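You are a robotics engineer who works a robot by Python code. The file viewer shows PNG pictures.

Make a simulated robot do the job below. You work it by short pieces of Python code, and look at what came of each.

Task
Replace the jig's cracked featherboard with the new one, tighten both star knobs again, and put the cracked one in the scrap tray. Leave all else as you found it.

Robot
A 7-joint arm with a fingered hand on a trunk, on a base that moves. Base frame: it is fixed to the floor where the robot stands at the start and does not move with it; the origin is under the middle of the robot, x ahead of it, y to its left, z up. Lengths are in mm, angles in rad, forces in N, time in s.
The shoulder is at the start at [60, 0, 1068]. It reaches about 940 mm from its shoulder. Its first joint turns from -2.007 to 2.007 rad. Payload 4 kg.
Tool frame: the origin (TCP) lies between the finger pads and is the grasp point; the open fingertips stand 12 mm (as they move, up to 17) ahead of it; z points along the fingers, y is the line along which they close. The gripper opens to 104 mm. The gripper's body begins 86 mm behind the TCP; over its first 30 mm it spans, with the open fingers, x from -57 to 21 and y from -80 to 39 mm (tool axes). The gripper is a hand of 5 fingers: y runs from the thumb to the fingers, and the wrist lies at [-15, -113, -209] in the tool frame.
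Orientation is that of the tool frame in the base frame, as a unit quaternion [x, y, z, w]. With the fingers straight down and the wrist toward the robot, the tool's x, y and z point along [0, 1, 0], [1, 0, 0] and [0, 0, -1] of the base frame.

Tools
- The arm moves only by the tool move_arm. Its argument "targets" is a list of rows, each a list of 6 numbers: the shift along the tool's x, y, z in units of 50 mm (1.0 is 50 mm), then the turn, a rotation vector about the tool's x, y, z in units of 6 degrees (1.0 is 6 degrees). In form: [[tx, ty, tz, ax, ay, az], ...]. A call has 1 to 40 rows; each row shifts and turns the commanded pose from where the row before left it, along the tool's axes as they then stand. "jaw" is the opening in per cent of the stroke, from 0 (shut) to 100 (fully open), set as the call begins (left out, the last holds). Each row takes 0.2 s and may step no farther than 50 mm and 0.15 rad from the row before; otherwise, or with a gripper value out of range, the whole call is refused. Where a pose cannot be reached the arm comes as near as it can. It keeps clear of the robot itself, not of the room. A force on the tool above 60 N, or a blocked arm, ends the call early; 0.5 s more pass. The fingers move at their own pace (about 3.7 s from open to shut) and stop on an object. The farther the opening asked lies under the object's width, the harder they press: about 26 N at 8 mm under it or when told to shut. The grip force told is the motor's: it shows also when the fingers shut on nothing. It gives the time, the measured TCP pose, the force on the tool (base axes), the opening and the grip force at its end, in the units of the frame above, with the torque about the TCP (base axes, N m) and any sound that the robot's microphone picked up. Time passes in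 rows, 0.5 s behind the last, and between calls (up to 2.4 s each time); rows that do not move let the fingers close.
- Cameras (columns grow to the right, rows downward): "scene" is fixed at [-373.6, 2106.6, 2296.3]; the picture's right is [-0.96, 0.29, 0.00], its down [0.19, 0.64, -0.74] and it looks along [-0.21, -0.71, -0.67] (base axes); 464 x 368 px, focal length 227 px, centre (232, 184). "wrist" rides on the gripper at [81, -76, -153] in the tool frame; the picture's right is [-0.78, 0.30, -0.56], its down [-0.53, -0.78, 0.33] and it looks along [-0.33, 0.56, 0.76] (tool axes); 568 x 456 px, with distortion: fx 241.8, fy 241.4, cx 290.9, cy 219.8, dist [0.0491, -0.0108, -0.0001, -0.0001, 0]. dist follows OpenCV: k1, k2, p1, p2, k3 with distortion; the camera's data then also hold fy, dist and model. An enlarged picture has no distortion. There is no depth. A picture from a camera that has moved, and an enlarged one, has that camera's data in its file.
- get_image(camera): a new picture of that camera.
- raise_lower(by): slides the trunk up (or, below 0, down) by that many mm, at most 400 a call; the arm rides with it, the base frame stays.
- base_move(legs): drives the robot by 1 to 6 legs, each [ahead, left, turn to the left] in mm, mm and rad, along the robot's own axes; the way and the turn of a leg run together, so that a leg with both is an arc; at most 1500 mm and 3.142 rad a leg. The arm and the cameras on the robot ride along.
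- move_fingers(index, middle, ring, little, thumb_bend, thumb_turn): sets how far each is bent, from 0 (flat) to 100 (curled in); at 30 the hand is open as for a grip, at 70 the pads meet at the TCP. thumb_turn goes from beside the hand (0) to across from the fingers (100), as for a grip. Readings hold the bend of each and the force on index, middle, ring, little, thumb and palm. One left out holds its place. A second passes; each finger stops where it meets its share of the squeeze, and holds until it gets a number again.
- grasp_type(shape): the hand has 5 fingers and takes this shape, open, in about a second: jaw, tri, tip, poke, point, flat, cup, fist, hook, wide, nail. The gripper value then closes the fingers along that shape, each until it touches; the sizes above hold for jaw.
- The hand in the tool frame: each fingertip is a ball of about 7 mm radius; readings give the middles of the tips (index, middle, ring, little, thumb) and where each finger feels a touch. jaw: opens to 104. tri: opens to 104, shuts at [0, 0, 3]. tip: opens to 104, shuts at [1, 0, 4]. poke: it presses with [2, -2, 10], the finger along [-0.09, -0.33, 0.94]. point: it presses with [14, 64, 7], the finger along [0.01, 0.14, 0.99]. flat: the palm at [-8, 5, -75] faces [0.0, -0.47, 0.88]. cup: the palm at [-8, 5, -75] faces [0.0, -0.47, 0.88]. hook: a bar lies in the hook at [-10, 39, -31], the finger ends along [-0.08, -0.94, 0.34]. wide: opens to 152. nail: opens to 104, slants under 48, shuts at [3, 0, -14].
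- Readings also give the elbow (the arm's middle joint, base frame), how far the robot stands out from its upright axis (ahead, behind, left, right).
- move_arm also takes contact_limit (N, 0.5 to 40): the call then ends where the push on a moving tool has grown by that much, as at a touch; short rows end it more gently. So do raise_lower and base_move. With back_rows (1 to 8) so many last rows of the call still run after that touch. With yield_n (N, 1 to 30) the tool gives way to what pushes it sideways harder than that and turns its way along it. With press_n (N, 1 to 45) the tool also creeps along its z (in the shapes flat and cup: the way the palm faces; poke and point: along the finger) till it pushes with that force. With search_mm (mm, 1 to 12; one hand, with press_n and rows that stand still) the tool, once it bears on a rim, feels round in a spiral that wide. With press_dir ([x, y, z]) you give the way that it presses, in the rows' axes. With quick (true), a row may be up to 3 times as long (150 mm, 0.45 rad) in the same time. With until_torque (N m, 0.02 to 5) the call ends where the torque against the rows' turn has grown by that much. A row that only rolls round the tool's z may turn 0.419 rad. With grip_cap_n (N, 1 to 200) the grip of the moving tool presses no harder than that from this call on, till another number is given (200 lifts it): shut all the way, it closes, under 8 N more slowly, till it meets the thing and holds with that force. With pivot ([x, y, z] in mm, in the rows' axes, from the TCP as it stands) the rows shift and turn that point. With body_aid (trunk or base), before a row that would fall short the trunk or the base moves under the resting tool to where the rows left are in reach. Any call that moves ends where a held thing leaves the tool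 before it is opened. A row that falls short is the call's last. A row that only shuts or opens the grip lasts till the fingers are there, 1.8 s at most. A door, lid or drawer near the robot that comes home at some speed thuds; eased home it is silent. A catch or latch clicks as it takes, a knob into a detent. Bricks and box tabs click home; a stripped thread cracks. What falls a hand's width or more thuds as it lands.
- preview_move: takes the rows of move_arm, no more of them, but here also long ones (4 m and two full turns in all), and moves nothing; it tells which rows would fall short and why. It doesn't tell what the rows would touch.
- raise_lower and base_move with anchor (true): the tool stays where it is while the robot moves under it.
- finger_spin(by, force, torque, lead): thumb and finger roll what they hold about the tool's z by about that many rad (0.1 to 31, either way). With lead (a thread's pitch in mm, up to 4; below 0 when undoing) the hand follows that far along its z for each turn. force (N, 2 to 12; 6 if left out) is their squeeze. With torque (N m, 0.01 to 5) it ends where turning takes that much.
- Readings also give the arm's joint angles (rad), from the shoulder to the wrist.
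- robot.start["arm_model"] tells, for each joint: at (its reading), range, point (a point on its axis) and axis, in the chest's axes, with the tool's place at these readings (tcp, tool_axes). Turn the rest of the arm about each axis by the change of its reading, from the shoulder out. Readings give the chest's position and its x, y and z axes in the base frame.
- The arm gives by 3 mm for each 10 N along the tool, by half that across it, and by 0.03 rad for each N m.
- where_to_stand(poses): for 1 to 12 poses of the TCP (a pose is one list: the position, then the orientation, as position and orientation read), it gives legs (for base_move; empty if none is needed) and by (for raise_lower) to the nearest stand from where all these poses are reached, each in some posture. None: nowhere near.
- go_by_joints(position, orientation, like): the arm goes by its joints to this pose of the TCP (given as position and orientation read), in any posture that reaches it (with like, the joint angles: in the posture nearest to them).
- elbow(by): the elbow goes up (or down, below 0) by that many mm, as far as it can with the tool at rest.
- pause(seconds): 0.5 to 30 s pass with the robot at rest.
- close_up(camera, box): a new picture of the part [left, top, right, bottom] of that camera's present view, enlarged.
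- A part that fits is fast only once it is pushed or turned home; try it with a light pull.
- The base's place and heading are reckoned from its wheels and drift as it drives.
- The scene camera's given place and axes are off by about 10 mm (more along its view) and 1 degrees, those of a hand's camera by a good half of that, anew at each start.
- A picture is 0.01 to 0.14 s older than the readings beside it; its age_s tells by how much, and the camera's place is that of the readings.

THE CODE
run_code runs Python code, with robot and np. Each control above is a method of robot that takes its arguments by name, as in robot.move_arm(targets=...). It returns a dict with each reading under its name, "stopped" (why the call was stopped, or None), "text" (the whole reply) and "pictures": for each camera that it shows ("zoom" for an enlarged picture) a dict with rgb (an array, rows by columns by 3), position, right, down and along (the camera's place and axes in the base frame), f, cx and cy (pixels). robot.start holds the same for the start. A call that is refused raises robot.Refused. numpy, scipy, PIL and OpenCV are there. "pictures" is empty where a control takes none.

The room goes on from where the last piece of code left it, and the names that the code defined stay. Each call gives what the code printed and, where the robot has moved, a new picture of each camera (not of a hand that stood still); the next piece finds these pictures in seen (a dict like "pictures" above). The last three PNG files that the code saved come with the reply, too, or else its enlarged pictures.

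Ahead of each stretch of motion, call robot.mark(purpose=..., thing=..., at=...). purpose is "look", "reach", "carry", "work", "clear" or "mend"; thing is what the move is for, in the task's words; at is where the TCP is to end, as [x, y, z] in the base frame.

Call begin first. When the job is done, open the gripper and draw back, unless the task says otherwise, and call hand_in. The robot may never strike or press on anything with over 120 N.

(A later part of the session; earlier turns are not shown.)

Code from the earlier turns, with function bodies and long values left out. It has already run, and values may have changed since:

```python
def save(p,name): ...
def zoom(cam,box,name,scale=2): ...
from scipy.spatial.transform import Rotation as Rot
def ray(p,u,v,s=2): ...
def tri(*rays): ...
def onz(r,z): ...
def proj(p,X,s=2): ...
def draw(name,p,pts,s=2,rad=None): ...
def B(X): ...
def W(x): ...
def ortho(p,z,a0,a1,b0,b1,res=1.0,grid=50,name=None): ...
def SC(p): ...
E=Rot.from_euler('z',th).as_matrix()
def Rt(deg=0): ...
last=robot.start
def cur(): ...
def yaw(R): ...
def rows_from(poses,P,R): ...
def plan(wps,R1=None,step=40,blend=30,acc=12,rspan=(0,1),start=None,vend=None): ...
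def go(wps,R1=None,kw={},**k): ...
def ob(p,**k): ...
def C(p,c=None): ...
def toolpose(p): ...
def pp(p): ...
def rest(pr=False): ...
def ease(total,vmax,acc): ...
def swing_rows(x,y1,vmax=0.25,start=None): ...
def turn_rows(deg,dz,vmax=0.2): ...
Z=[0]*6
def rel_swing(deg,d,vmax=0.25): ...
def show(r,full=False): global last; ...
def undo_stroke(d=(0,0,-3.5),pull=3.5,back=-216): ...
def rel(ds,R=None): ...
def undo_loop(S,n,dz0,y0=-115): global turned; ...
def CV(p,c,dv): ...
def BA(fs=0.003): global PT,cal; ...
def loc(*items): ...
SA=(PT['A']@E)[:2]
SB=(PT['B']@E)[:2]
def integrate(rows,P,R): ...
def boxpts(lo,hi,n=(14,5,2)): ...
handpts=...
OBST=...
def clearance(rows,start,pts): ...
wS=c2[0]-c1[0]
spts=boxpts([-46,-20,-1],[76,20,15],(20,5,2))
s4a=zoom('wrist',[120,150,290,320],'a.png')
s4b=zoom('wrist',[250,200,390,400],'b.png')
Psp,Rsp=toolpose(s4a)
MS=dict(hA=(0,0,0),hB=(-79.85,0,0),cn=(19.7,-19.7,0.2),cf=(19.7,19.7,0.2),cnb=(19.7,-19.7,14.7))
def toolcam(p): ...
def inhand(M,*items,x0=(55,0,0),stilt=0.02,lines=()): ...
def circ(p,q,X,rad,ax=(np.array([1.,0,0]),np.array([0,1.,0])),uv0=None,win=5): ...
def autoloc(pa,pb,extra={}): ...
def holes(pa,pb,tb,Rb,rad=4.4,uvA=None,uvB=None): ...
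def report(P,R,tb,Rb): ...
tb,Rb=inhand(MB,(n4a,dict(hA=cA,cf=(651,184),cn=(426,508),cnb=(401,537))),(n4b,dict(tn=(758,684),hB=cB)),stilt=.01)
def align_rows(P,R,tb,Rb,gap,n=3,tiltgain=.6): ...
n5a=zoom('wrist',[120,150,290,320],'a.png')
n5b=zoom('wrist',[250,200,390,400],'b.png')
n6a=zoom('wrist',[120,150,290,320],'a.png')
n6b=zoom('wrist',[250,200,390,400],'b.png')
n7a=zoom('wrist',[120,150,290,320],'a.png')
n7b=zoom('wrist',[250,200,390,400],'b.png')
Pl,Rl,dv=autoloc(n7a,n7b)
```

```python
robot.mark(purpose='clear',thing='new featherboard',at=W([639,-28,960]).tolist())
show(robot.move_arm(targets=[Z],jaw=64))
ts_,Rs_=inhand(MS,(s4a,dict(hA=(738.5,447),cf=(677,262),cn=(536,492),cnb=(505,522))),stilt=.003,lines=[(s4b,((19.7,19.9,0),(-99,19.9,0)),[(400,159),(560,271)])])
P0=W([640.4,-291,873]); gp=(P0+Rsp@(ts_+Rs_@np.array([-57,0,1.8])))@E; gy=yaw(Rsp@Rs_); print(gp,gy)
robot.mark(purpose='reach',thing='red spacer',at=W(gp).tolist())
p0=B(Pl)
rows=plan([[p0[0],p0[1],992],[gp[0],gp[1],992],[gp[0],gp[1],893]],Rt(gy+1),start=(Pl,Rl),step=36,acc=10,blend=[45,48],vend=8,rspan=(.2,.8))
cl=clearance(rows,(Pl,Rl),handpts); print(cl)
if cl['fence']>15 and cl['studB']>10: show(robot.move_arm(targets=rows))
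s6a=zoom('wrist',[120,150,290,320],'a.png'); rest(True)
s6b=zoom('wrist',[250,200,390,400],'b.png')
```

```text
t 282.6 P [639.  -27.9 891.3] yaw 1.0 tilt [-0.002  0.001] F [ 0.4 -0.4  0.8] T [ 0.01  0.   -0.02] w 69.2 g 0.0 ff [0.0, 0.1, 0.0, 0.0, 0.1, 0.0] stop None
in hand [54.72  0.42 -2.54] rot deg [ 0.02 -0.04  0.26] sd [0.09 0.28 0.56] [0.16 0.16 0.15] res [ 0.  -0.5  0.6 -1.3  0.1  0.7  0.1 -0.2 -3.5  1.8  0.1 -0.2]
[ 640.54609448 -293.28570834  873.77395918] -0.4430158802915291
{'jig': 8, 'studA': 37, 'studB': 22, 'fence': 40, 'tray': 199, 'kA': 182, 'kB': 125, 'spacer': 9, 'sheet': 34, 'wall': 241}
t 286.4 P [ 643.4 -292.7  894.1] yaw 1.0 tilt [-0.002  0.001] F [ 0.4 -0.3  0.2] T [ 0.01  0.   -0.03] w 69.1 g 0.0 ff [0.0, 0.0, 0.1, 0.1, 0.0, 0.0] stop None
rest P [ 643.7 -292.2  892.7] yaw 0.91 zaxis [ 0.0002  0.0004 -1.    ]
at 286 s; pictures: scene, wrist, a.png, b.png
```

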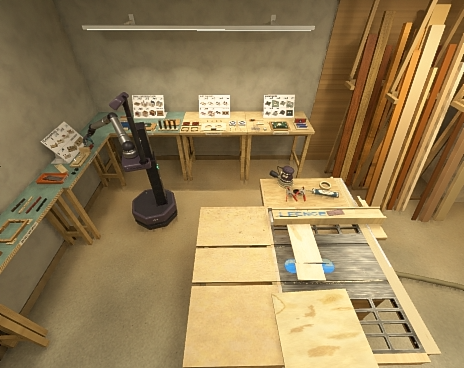

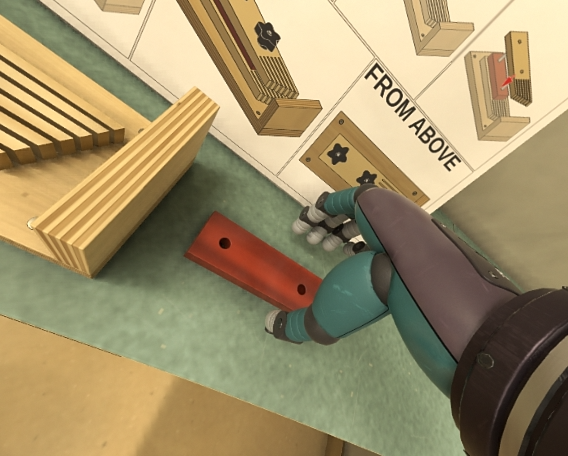

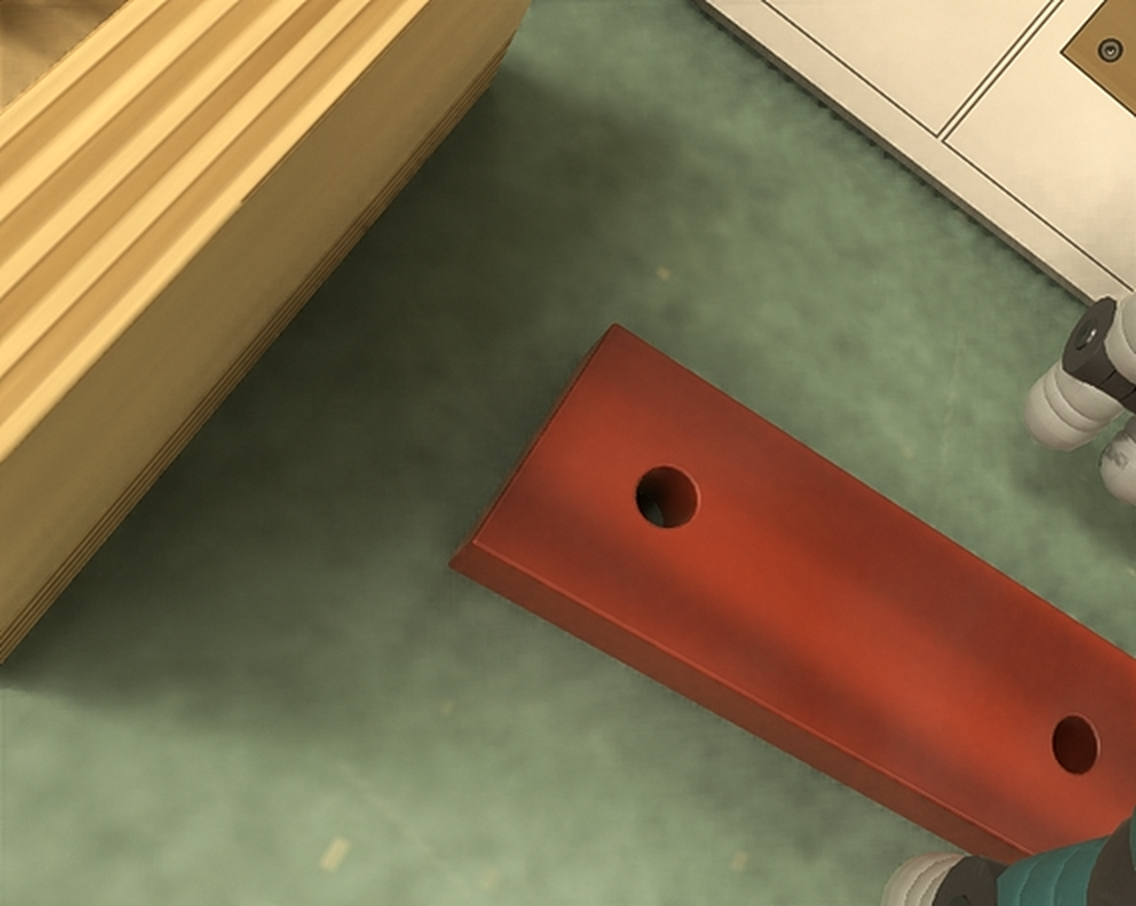

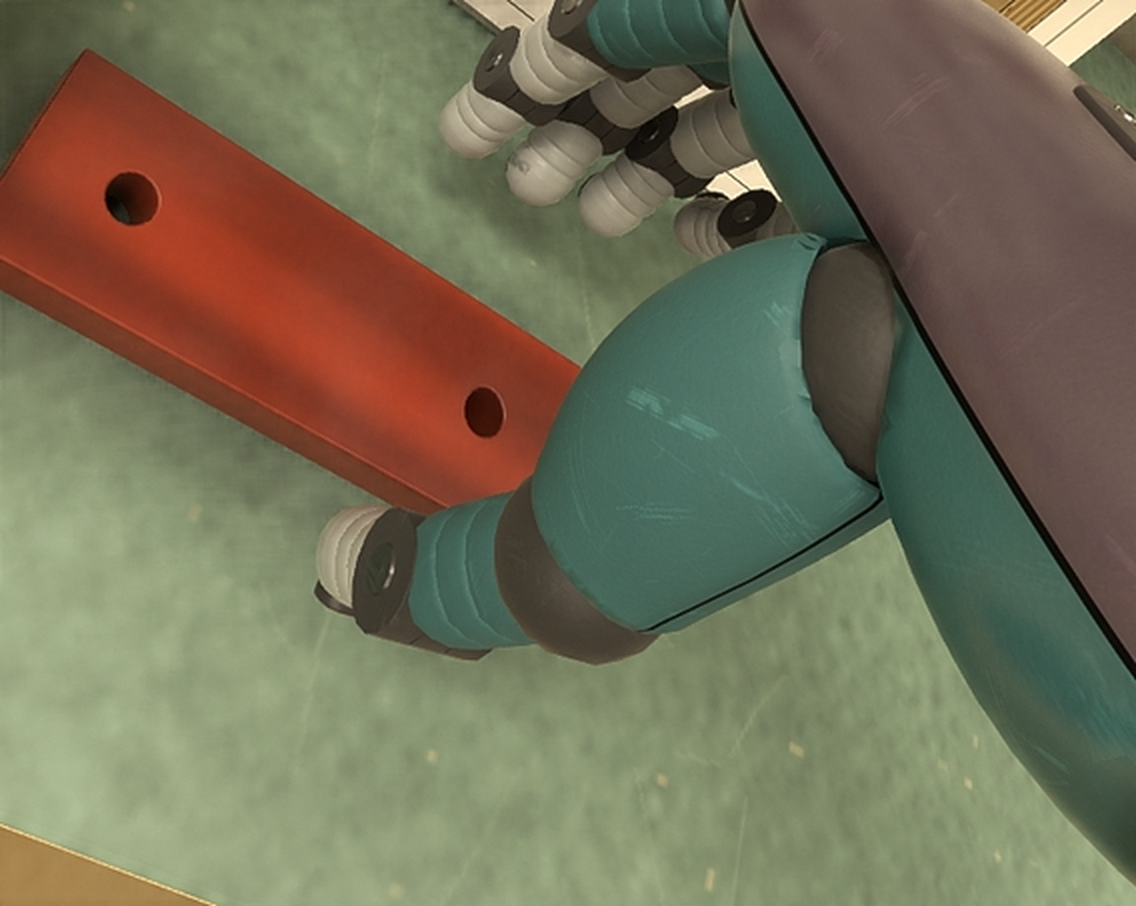

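```python
ts_,Rs_=inhand(MS,(s6a,dict(hA=(668,496.5),hB=(1076,744),cf=(616,322),cn=(473,541),cnb=(449,566))),(s6b,dict(hB=(485,412),hA=(132.5,198))),stilt=.004,x0=(55,0,18))
Pn,Rn=toolpose(s6a)
gp=(Pn+Rn@(ts_+Rs_@np.array([-57.5,0,1.8])))@E; print(gp,B(Pn))
go([[gp[0]+.4,gp[1],max(gp[2],872.6)]],None,start=(Pn,Rn),step=6,acc=4,vend=2.5,kw=dict(jaw=50))
show(robot.move_arm(targets=[Z],jaw=(wS-10.5)/1.04,grip_cap_n=20)); print(last['fingertips'])
s7b=zoom('wrist',[250,200,390,400],'c.png')
HV=np.array([640,SA[1]-57.5])
robot.mark(purpose='carry',thing='red spacer',at=W([*HV,907]).tolist())
if min(last['finger forces'][0],last['finger forces'][4])>3:
    Pr,Rr=rest(); st_=((Pr+cur()[0])/2,Rr); p0=B(st_[0])
    OBST.pop('spacer')
    rows=plan([[p0[0],p0[1],988],[*HV,988],[*HV,966]],None,start=st_,step=32,acc=8,blend=[40,22],vend=6)
    cl=clearance(rows,st_,np.vstack([spts+[3,0,0],handpts])); print(cl,len(rows))
    if cl['fence']>15: show(robot.move_arm(targets=rows))
s8a=zoom('wrist',[120,150,290,320],'a.png'); rest(True)
s8b=zoom('wrist',[250,200,390,400],'b.png')
```

```text
in hand [56.02 -2.17 18.07] rot deg [-0.01 -0.02  1.17] sd [0.08 0.16 0.37] [0.21 0.19 0.11] res [-0.1  0.2  0.   0.2 -0.3  0.4  0.4  0.2 -0.6 -0.8  0.2 -0.3  0.5  0.1 -0.  -0.1]
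[ 640.38768376 -293.70632169  872.83229642] [ 643.7 -292.2  892.7]
t 288.4 P [ 640.4 -295.8  872.8] yaw 1.0 tilt [-0.002  0.001] F [0.1 0.4 0. ] T [-0.   -0.03 -0.03] w 52.4 g 0.0 ff [0.0, 0.0, 0.0, 0.0, 0.1, 0.0] stop None
t 290.1 P [ 641.4 -296.1  873.4] yaw 1.0 tilt [-0.002  0.001] F [0.1 0.1 0.3] T [ 0.03 -0.02  0.04] w 33.6 g 16.9 ff [9.6, 5.3, 2.9, 0.0, 17.9, 0.0] stop None
      touch [[6.0, 20.0, 4.1], [-9.7, 19.1, 3.8], [-27.5, 16.9, -0.3], None, [0.9, -20.1, 2.4]]
[[6.4, 25.2, 3.8], [-10.4, 24.0, 3.7], [-28.2, 22.5, 0.5], [-42.9, 20.0, -12.3], [0.8, -25.4, 2.4]]
{'jig': 37, 'studA': 5, 'studB': 5, 'fence': 32, 'tray': 167, 'kA': 136, 'kB': 89, 'sheet': 27, 'wall': 241} 17
t 294.6 P [639.7 -27.1 965.6] yaw 1.0 tilt [-0.002  0.001] F [ 0.2  0.4 -1. ] T [-0.01  0.01 -0.03] w 33.6 g 14.3 ff [6.9, 4.5, 1.8, 0.1, 13.2, 0.0] stop None
      touch [[6.7, 19.8, 4.2], [-11.5, 18.7, 4.1], [-27.2, 17.8, 0.7], None, [-0.2, -20.7, 2.7]]
rest P [638.9 -26.8 964.9] yaw 0.96 zaxis [-0.0013 -0.0001 -1.    ]
at 295 s; pictures: scene, wrist, c.png, a.png, b.png
```

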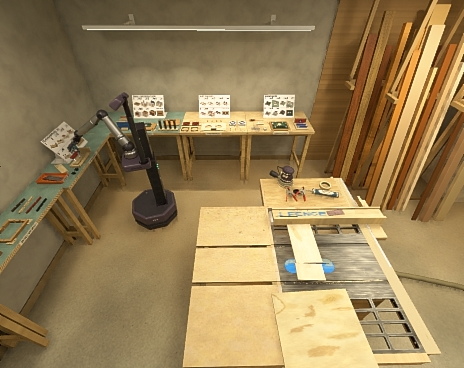

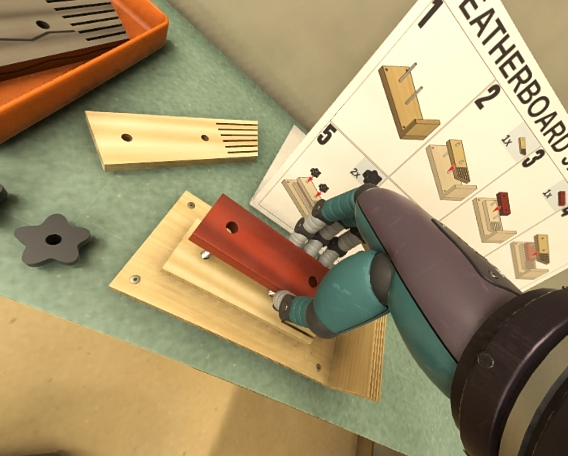

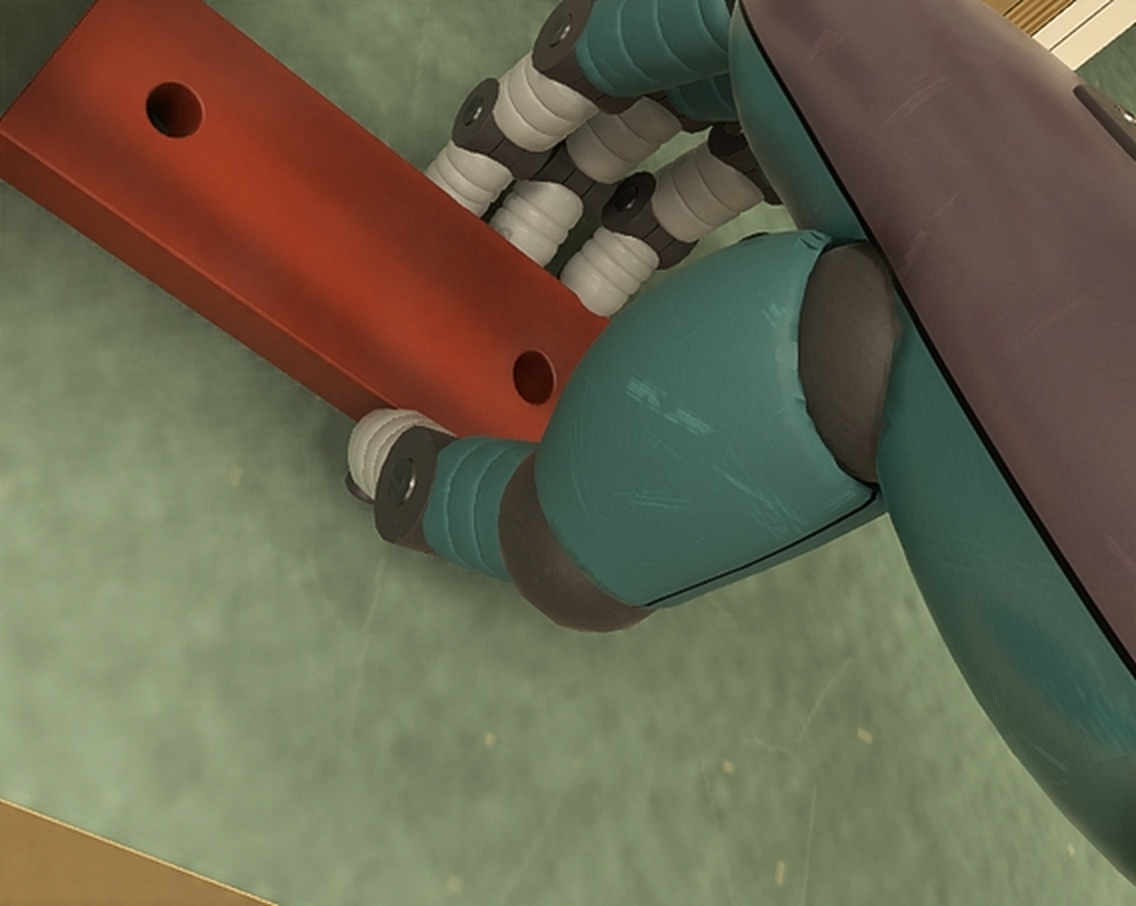

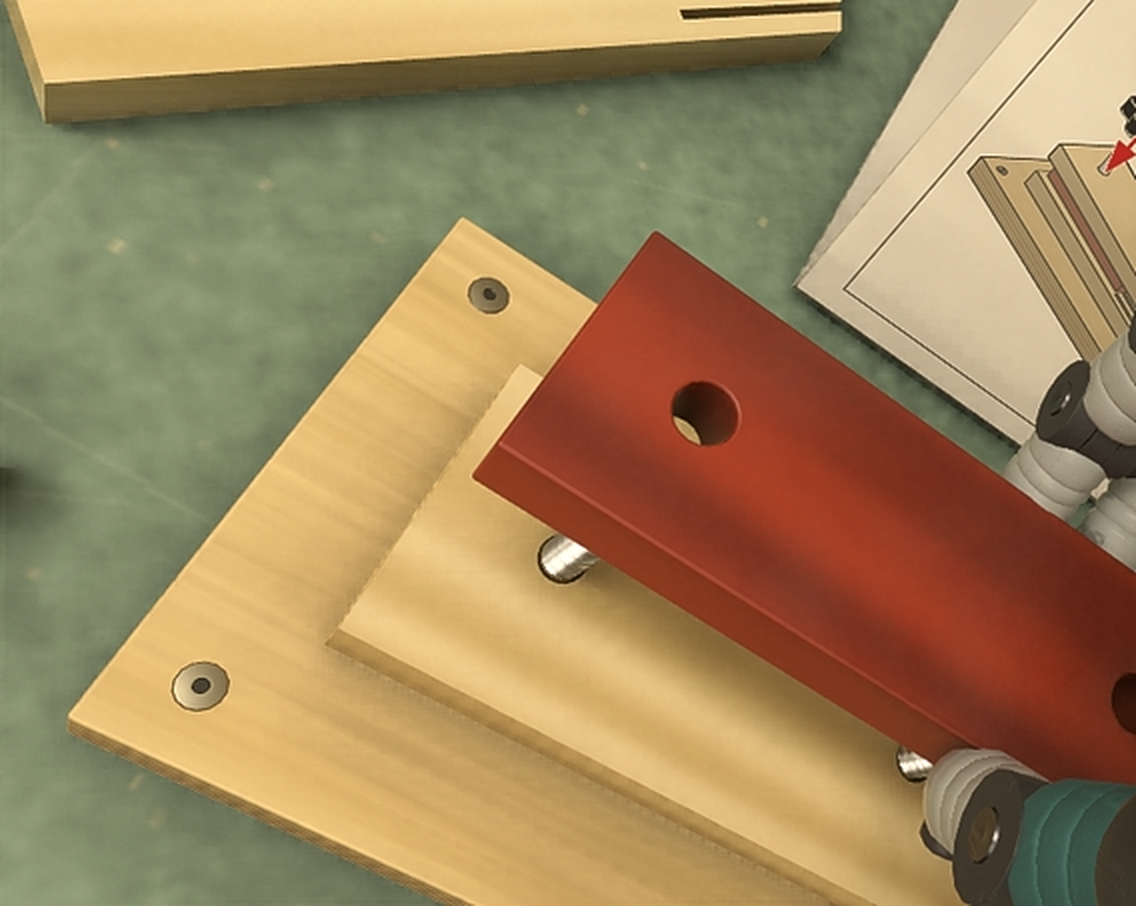

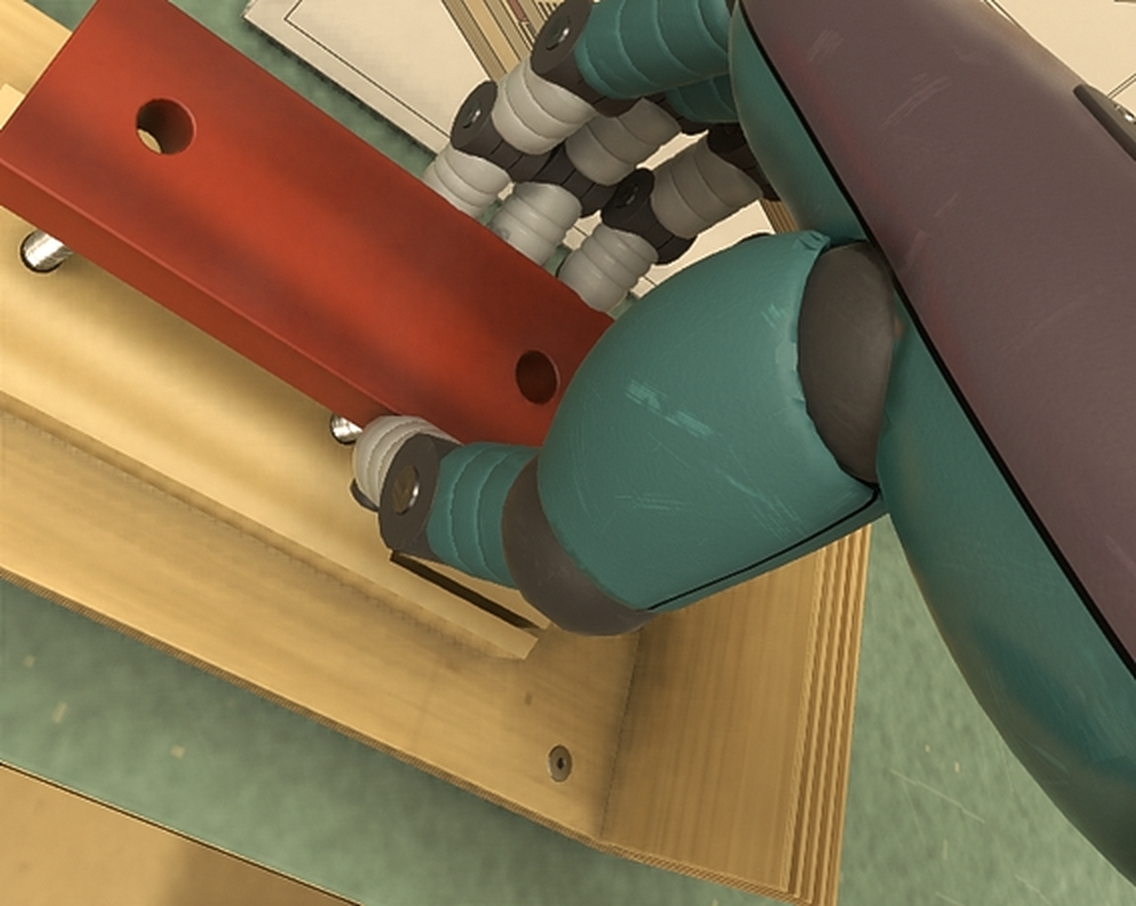

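```python
Pl,Rl,dv=autoloc(s8a,s8b,dict(shc=(844,289),baseFL=(68,718)))
s8a2=zoom('wrist',[120,150,290,320],'/tmp/x.png')
s8c=zoom('wrist',[180,185,260,255],'a.png')
cA,cB=holes(s8a2,s8b,np.array([59,2,-2.]),np.eye(3),4.7,uvA=(706,412.5),uvB=(537,377))
tb,Rb=inhand(MS,(s8a,dict(hA=(706,412.5),cf=(656,230),cn=(500,441),cnb=(472,477))),(s8b,dict(hB=(537,377))),stilt=.03)
e=report(Pl,Rl,tb,Rb)
tb,Rb=inhand(MS,(s8a,dict(hA=(706,412.5),cf=(656,230),cn=(500,441),cnb=(472,477))),(s8b,dict(hB=(537,377))),stilt=.005)
e=report(Pl,Rl,tb,Rb)
sc=zoom('scene',[62,146,86,170],'b.png');
```

```text
sFL [200.1 685.9] 3.95 0.25; sBL [488.4 295.1] 3.9 0.21; sFR [559.6 763.1] 3.88 0.28; 
loc P [638.53 -26.6  965.18] yaw 0.90 tilt [-0.0017 -0.0004] res [-0.4  0.4  0.3 -0.1  0.3 -0.5 -0.   0.2 -0.1  0.3  0.  -0.  -0.1 -0.5  0.2  0.4]
holes (array([704.3699041 , 414.22659066]), np.float64(4.787216056525101), np.float64(0.4845992595775674)) (array([535.72819479, 376.67758437]), np.float64(4.802921207548833), np.float64(0.248032849010356))
in hand [60.35  3.42 -0.47] rot deg [ 1.37 -1.29  3.72] sd [0.08 0.22 0.48] [0.53 0.35 0.17] res [ 0.9 -0.5  0.2  0.4 -0.6  0.4 -0.2 -0.2 -0.2 -0.2  0.8 -0.8]
hole-stud [[1.76, 3.1, 5.58], [-1.68, 3.21, 7.48]] part tilt [-0.026  -0.0225] part yaw -2.84
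in hand [60.36  3.15 -0.98] rot deg [ 0.41 -0.66  3.44] sd [0.08 0.19 0.39] [0.25 0.22 0.14] res [ 1.4 -0.2  1.  -1.4 -0.7  2.1 -0.5 -0.6 -1.4 -0.3  1.4 -2.3]
hole-stud [[1.74, 3.26, 6.09], [-1.33, 3.35, 7.06]] part tilt [-0.0091 -0.0118] part yaw -2.55
at 295 s; pictures: x.png, a.png, b.png
```

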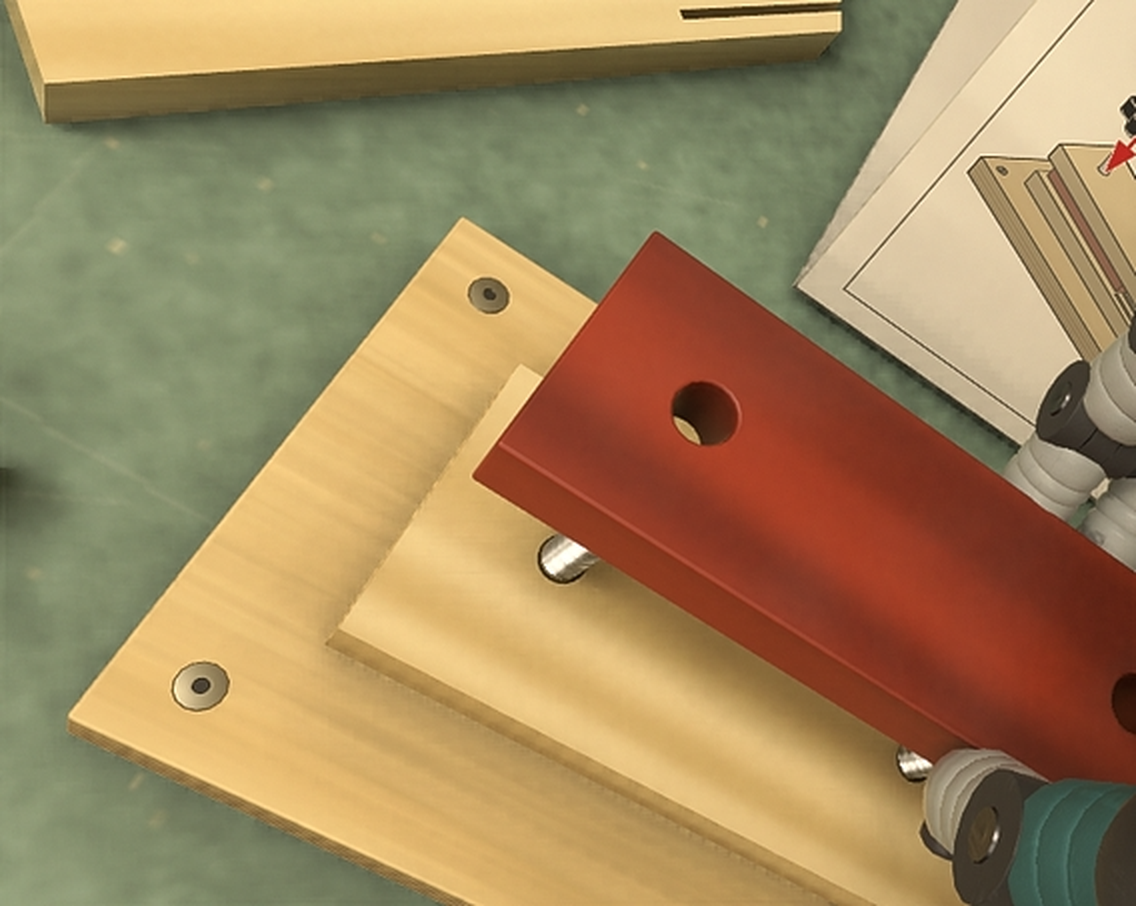

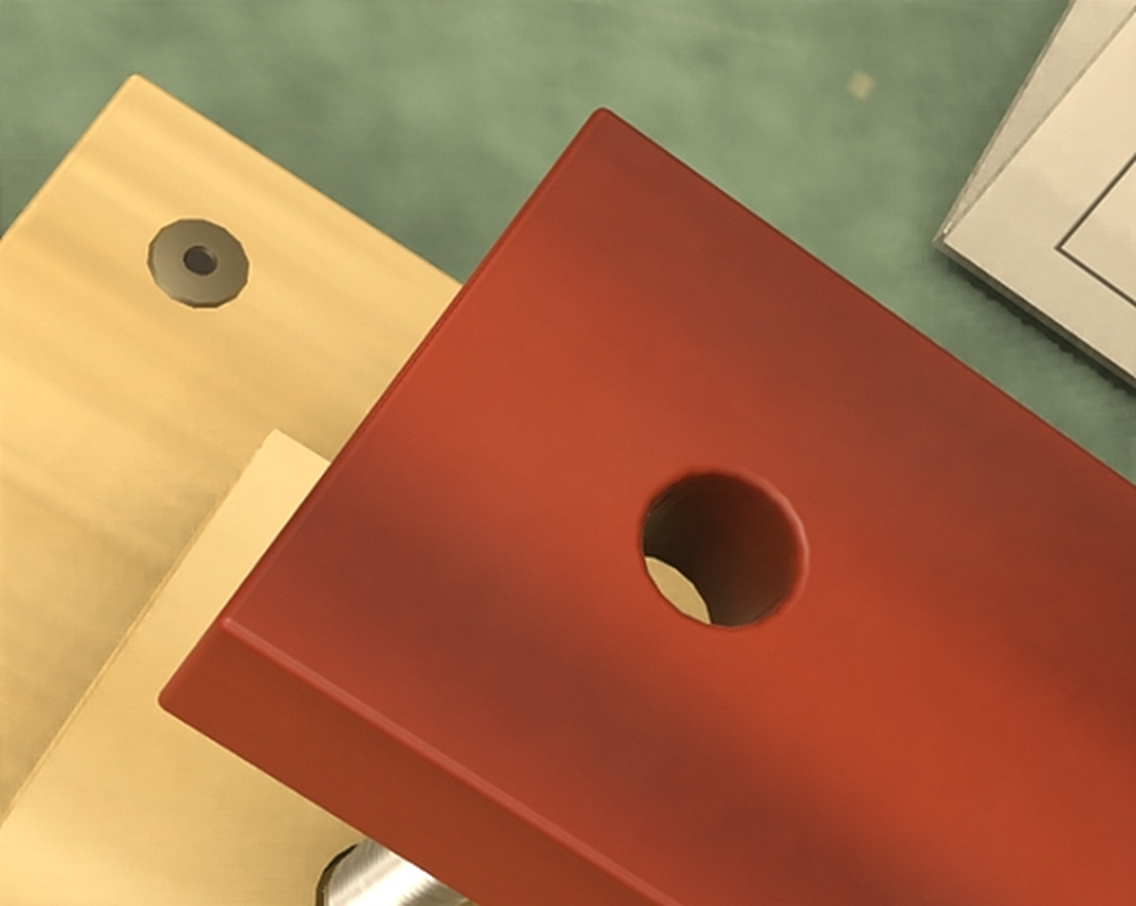

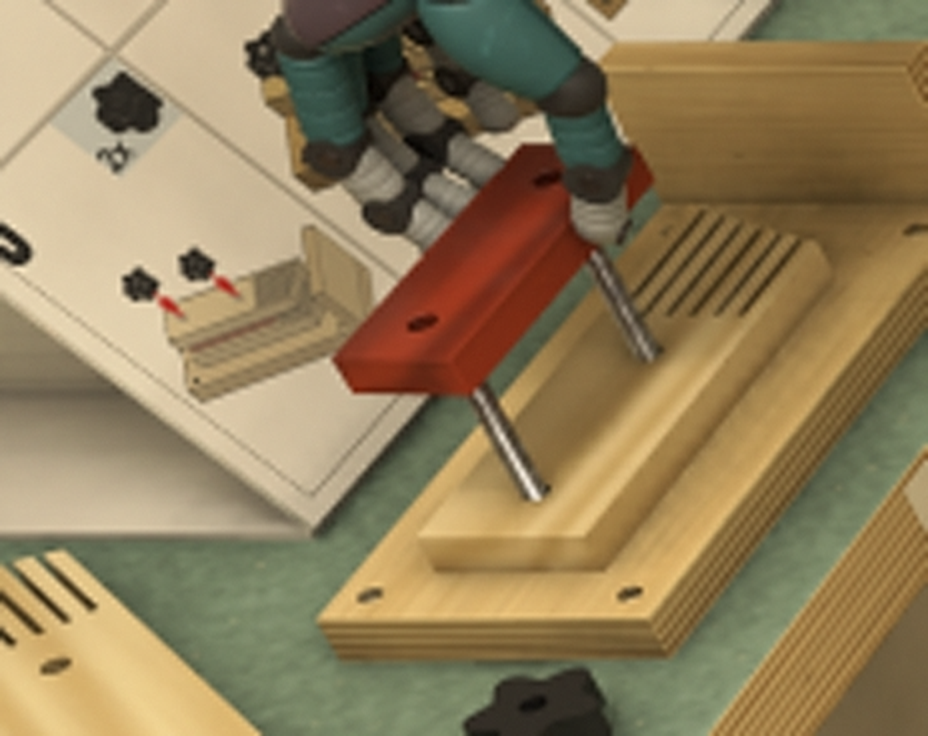

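```python
tb,Rb=inhand(MS,(s8a,dict(hA=(706,413),cf=(656,230),cn=(500,441),cnb=(472,477))),(s8b,dict(hB=(537,377))),stilt=.03)
show(robot.move_arm(targets=align_rows(Pl,Rl,tb,Rb,3.0,tiltgain=.85)))
s9a=zoom('wrist',[120,150,290,320],'a.png'); s9b=zoom('wrist',[250,200,390,400],'b.png')
Pl,Rl,dv=autoloc(s9a,s9b); holes(s9a,s9b,tb,Rb,4.7); e=report(Pl,Rl,tb,Rb)
```

```text
in hand [60.34  3.41 -0.46] rot deg [ 1.35 -1.28  3.72] sd [0.08 0.22 0.48] [0.53 0.35 0.17] res [ 0.9 -0.9  0.2  0.5 -0.6  0.5 -0.2 -0.1 -0.3 -0.1  0.8 -0.7]
move [ 0.56 -3.4  -3.91] [-1.25  1.09 -2.49]
t 295.7 P [638.4 -30.8 962.9] yaw 3.6 tilt [0.018 0.019] F [-0.2  0.2 -0.3] T [ 0.01 -0.01  0.01] w 33.7 g 14.5 ff [6.9, 4.5, 2.2, 0.0, 13.4, 0.0] stop None
      touch [[7.9, 20.2, 3.6], [-10.8, 19.5, 3.7], [-27.0, 16.8, -0.7], None, [-0.3, -21.1, 3.6]]
sFL [188.8 658. ] 3.98 0.18; sBL [495.4 285.4] 3.92 0.2; sFR [555.8 790.6] 3.93 0.29; 
loc P [638.32 -30.19 962.53] yaw 3.43 tilt [0.0187 0.0185] res [ 0.6 -0.5  0.5 -0.2  0.  -0.2  0.1 -0.3 -0.1  0.2  0.3  0.1]
holes (array([705.9524207 , 413.32831849]), np.float64(4.8487739195653665), np.float64(0.5638432370628165)) (array([535.9738909, 376.8687778]), np.float64(4.715331398687108), np.float64(0.33631518350735035))
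hole-stud [[-0.83, -0.2, 4.06], [-0.76, -0.2, 4.42]] part tilt [-0.0043 -0.0045] part yaw -0.29
at 296 s; pictures: scene, wrist, a.png, b.png
```

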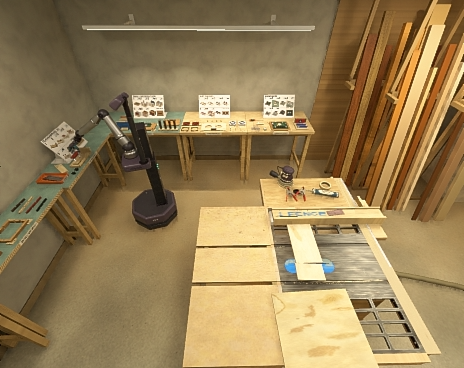

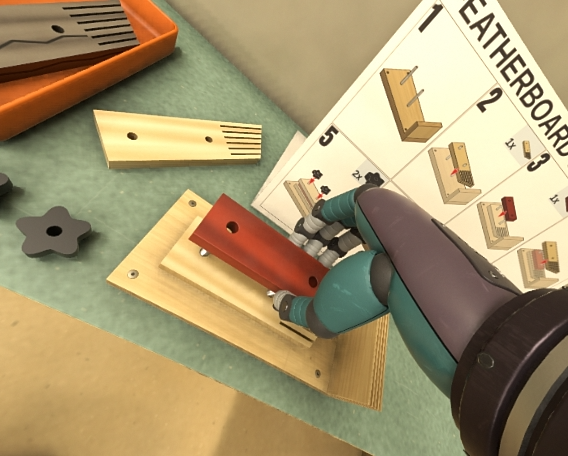

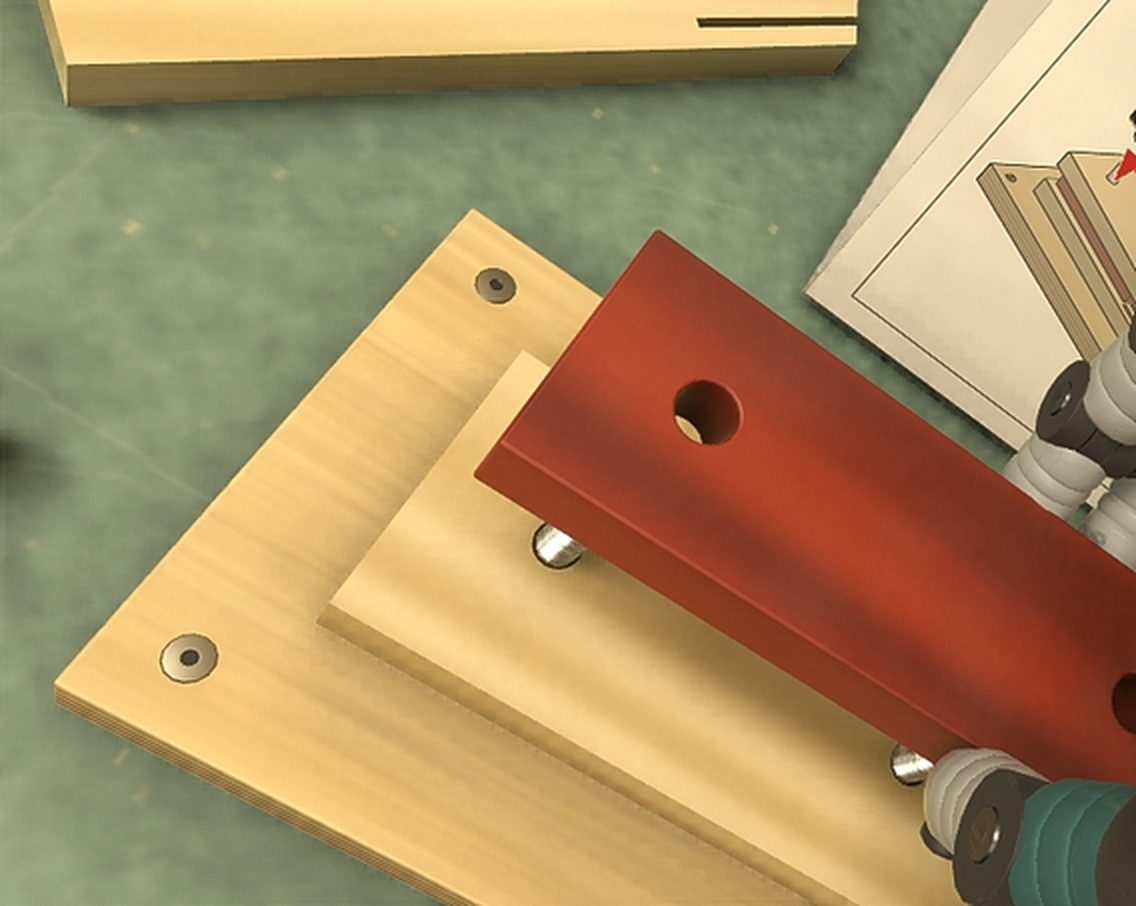

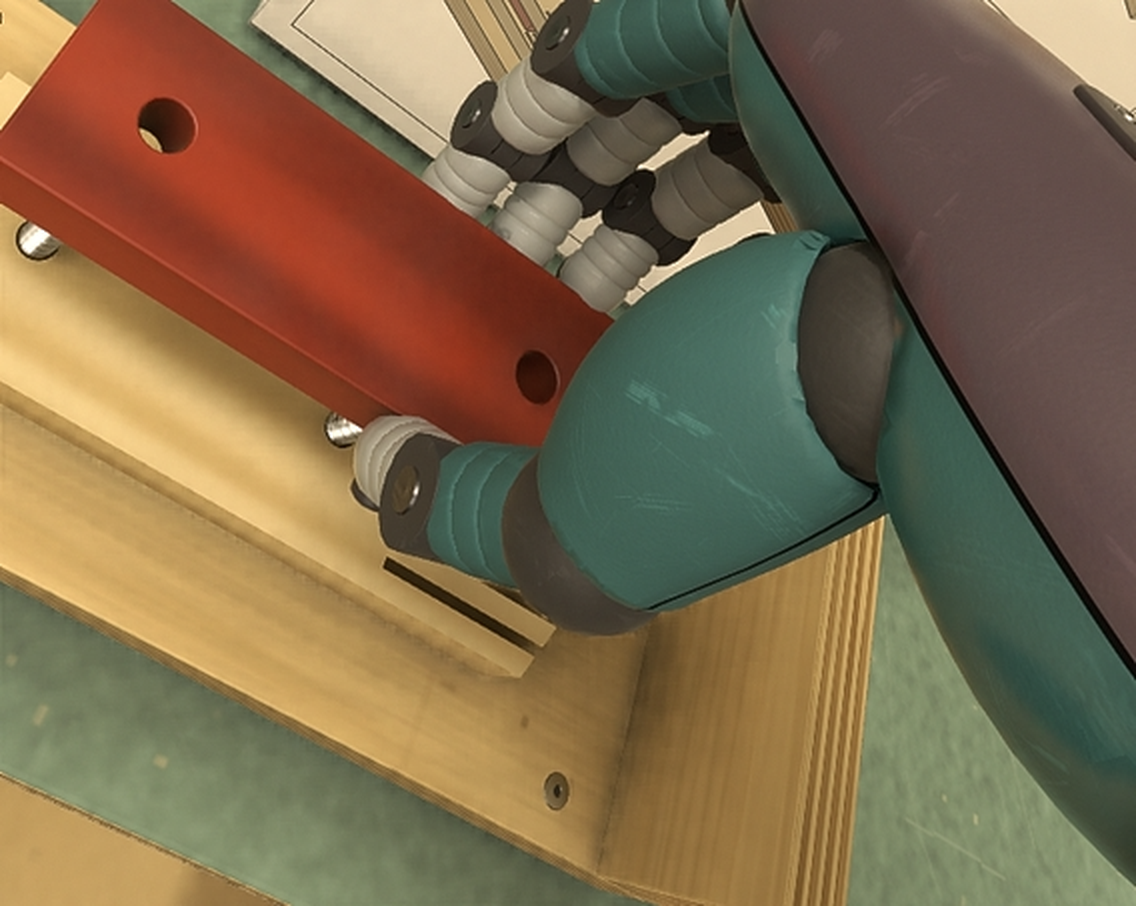

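```python
r=show(robot.move_arm(targets=rel([(.5,.1,-1.5),(0,0,-1.5),(0,0,-1.5),(0,0,-1.5),(0,0,-2),(0,0,-3)]+[(0,0,-5)]*8+[(0,0,-2.5)]+[(0,0,-1.5)]*5,Rl),contact_limit=5))
s10a=zoom('wrist',[120,150,290,320],'a.png'); s10b=zoom('wrist',[250,200,390,400],'b.png')
Pl,Rl,dv=autoloc(s10a,s10b); e=report(Pl,Rl,tb,Rb); print('seat at',893.5-945.2)
```

```text
t 300.3 P [639.3 -29.3 906.7] yaw 3.4 tilt [0.017 0.02 ] F [-0.5  0.8  2. ] T [-0.03  0.04 -0.04] w 34.1 g 16.0 ff [8.6, 4.4, 2.1, 0.1, 15.3, 0.0] stop stopped in row 20: the force on the tool changed by as much as was asked; the commanded pose now lies on the row's line, as far along as the tool got
      touch [[6.4, 20.5, 3.7], [-11.3, 18.7, 4.5], [-26.5, 17.0, 1.2], None, [-0.4, -21.2, 3.8]]
      stopped in row 20 the force on the tool changed by as much as was asked; the commanded pose now lies on the row's line, as far along as the tool got
sFL [224.7 581.5] 3.94 0.24; sBL [582.6 153.3] 3.88 0.31; sFR [737.  826.4] 3.91 0.44; 
loc P [639.   -29.27 906.19] yaw 3.34 tilt [0.0175 0.0187] res [-0.3 -0.4 -0.6  0.1 -0.  -0.2  0.1  0.  -0.   0.1 -0.2  0.1]
hole-stud [[-0.07, 0.72, -52.27], [-0.13, 0.72, -51.92]] part tilt [-0.0055 -0.0042] part yaw -0.38
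seat at -51.700000000000045
at 300 s; pictures: scene, wrist, a.png, b.png
```

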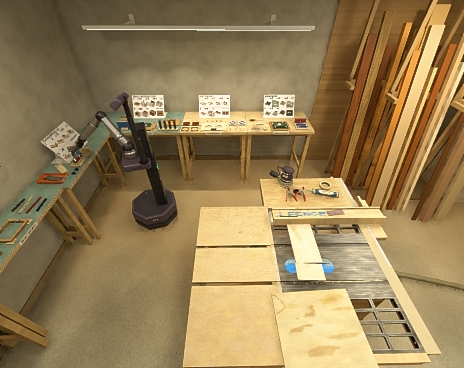

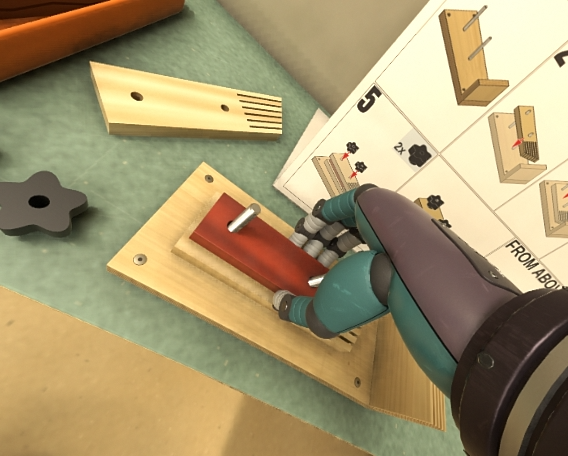

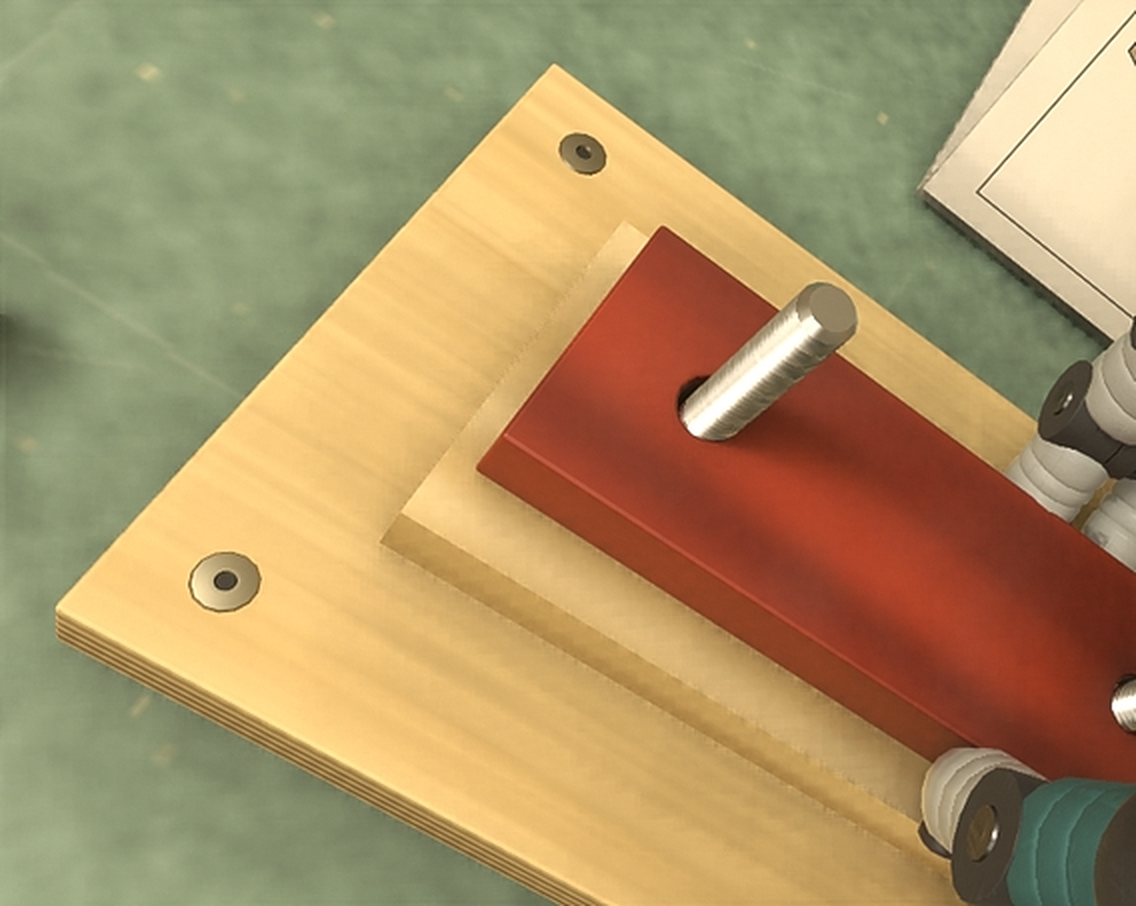

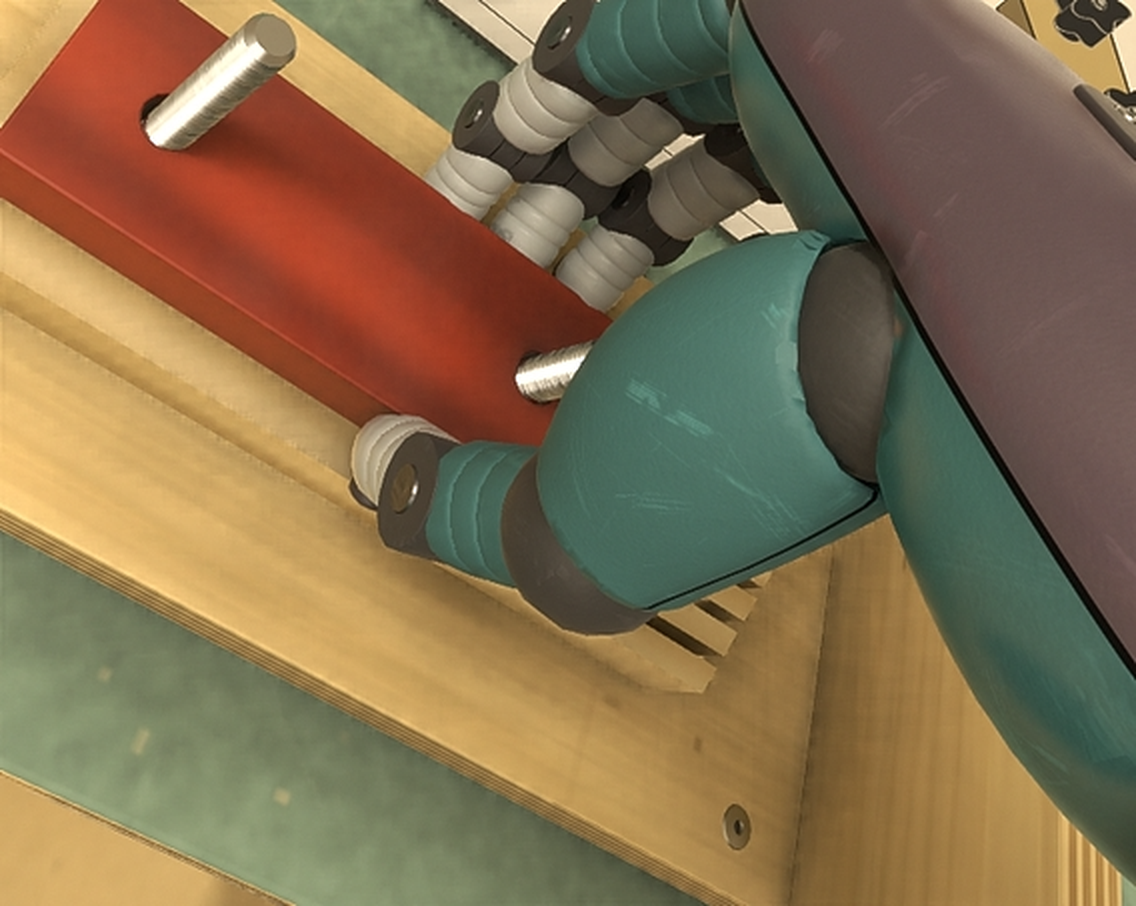

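```python
robot.mark(purpose='clear',thing='red spacer',at=W([639,-29,965]).tolist())
show(robot.move_arm(targets=[Z],jaw=54))
gp=(W([750.2,118,873.2])+Rt(50.05)@np.array([-5,.5,0]))@E
robot.mark(purpose='reach',thing='upper featherboard',at=W(gp).tolist())
p0=B(Pl)
rows=plan([[p0[0],p0[1],980],[670,75,985],[gp[0],gp[1],950],[gp[0],gp[1],897]],Rt(50.05),start=(Pl,Rl),step=34,acc=10,blend=[28,45,30],vend=8,rspan=(.2,.85))
cl=clearance(rows,(Pl,Rl),handpts); print(cl)
if cl['sheet']>12 and cl['studA']>10 and cl['studB']>10: show(robot.move_arm(targets=rows,jaw=66))
u5a=zoom('wrist',[120,150,290,320],'a.png'); rest(True)
u5b=zoom('wrist',[250,200,390,400],'b.png')
```

```text
t 301.5 P [639.3 -29.1 906.4] yaw 3.4 tilt [0.018 0.022] F [-0.  -0.4  0.8] T [0.02 0.02 0.  ] w 56.0 g 0.1 ff [0.0, 0.0, 0.1, 0.0, 0.1, 0.1] stop None
{'jig': 21, 'studA': 22, 'studB': 25, 'fence': 77, 'tray': 40, 'kA': 128, 'kB': 95, 'sheet': 30, 'wall': 109}
t 304.4 P [754.5 115.7 895.6] yaw 50.2 tilt [0. 0.] F [-0.   0.5 -0.3] T [ 0.05  0.01 -0.02] w 67.4 g 0.1 ff [0.0, 0.1, 0.0, 0.0, 0.0, 0.0] stop None
rest P [754.4 114.2 894.5] yaw 50.01 zaxis [-0.0003 -0.0006 -1.    ]
at 304 s; pictures: scene, wrist, a.png, b.png
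```

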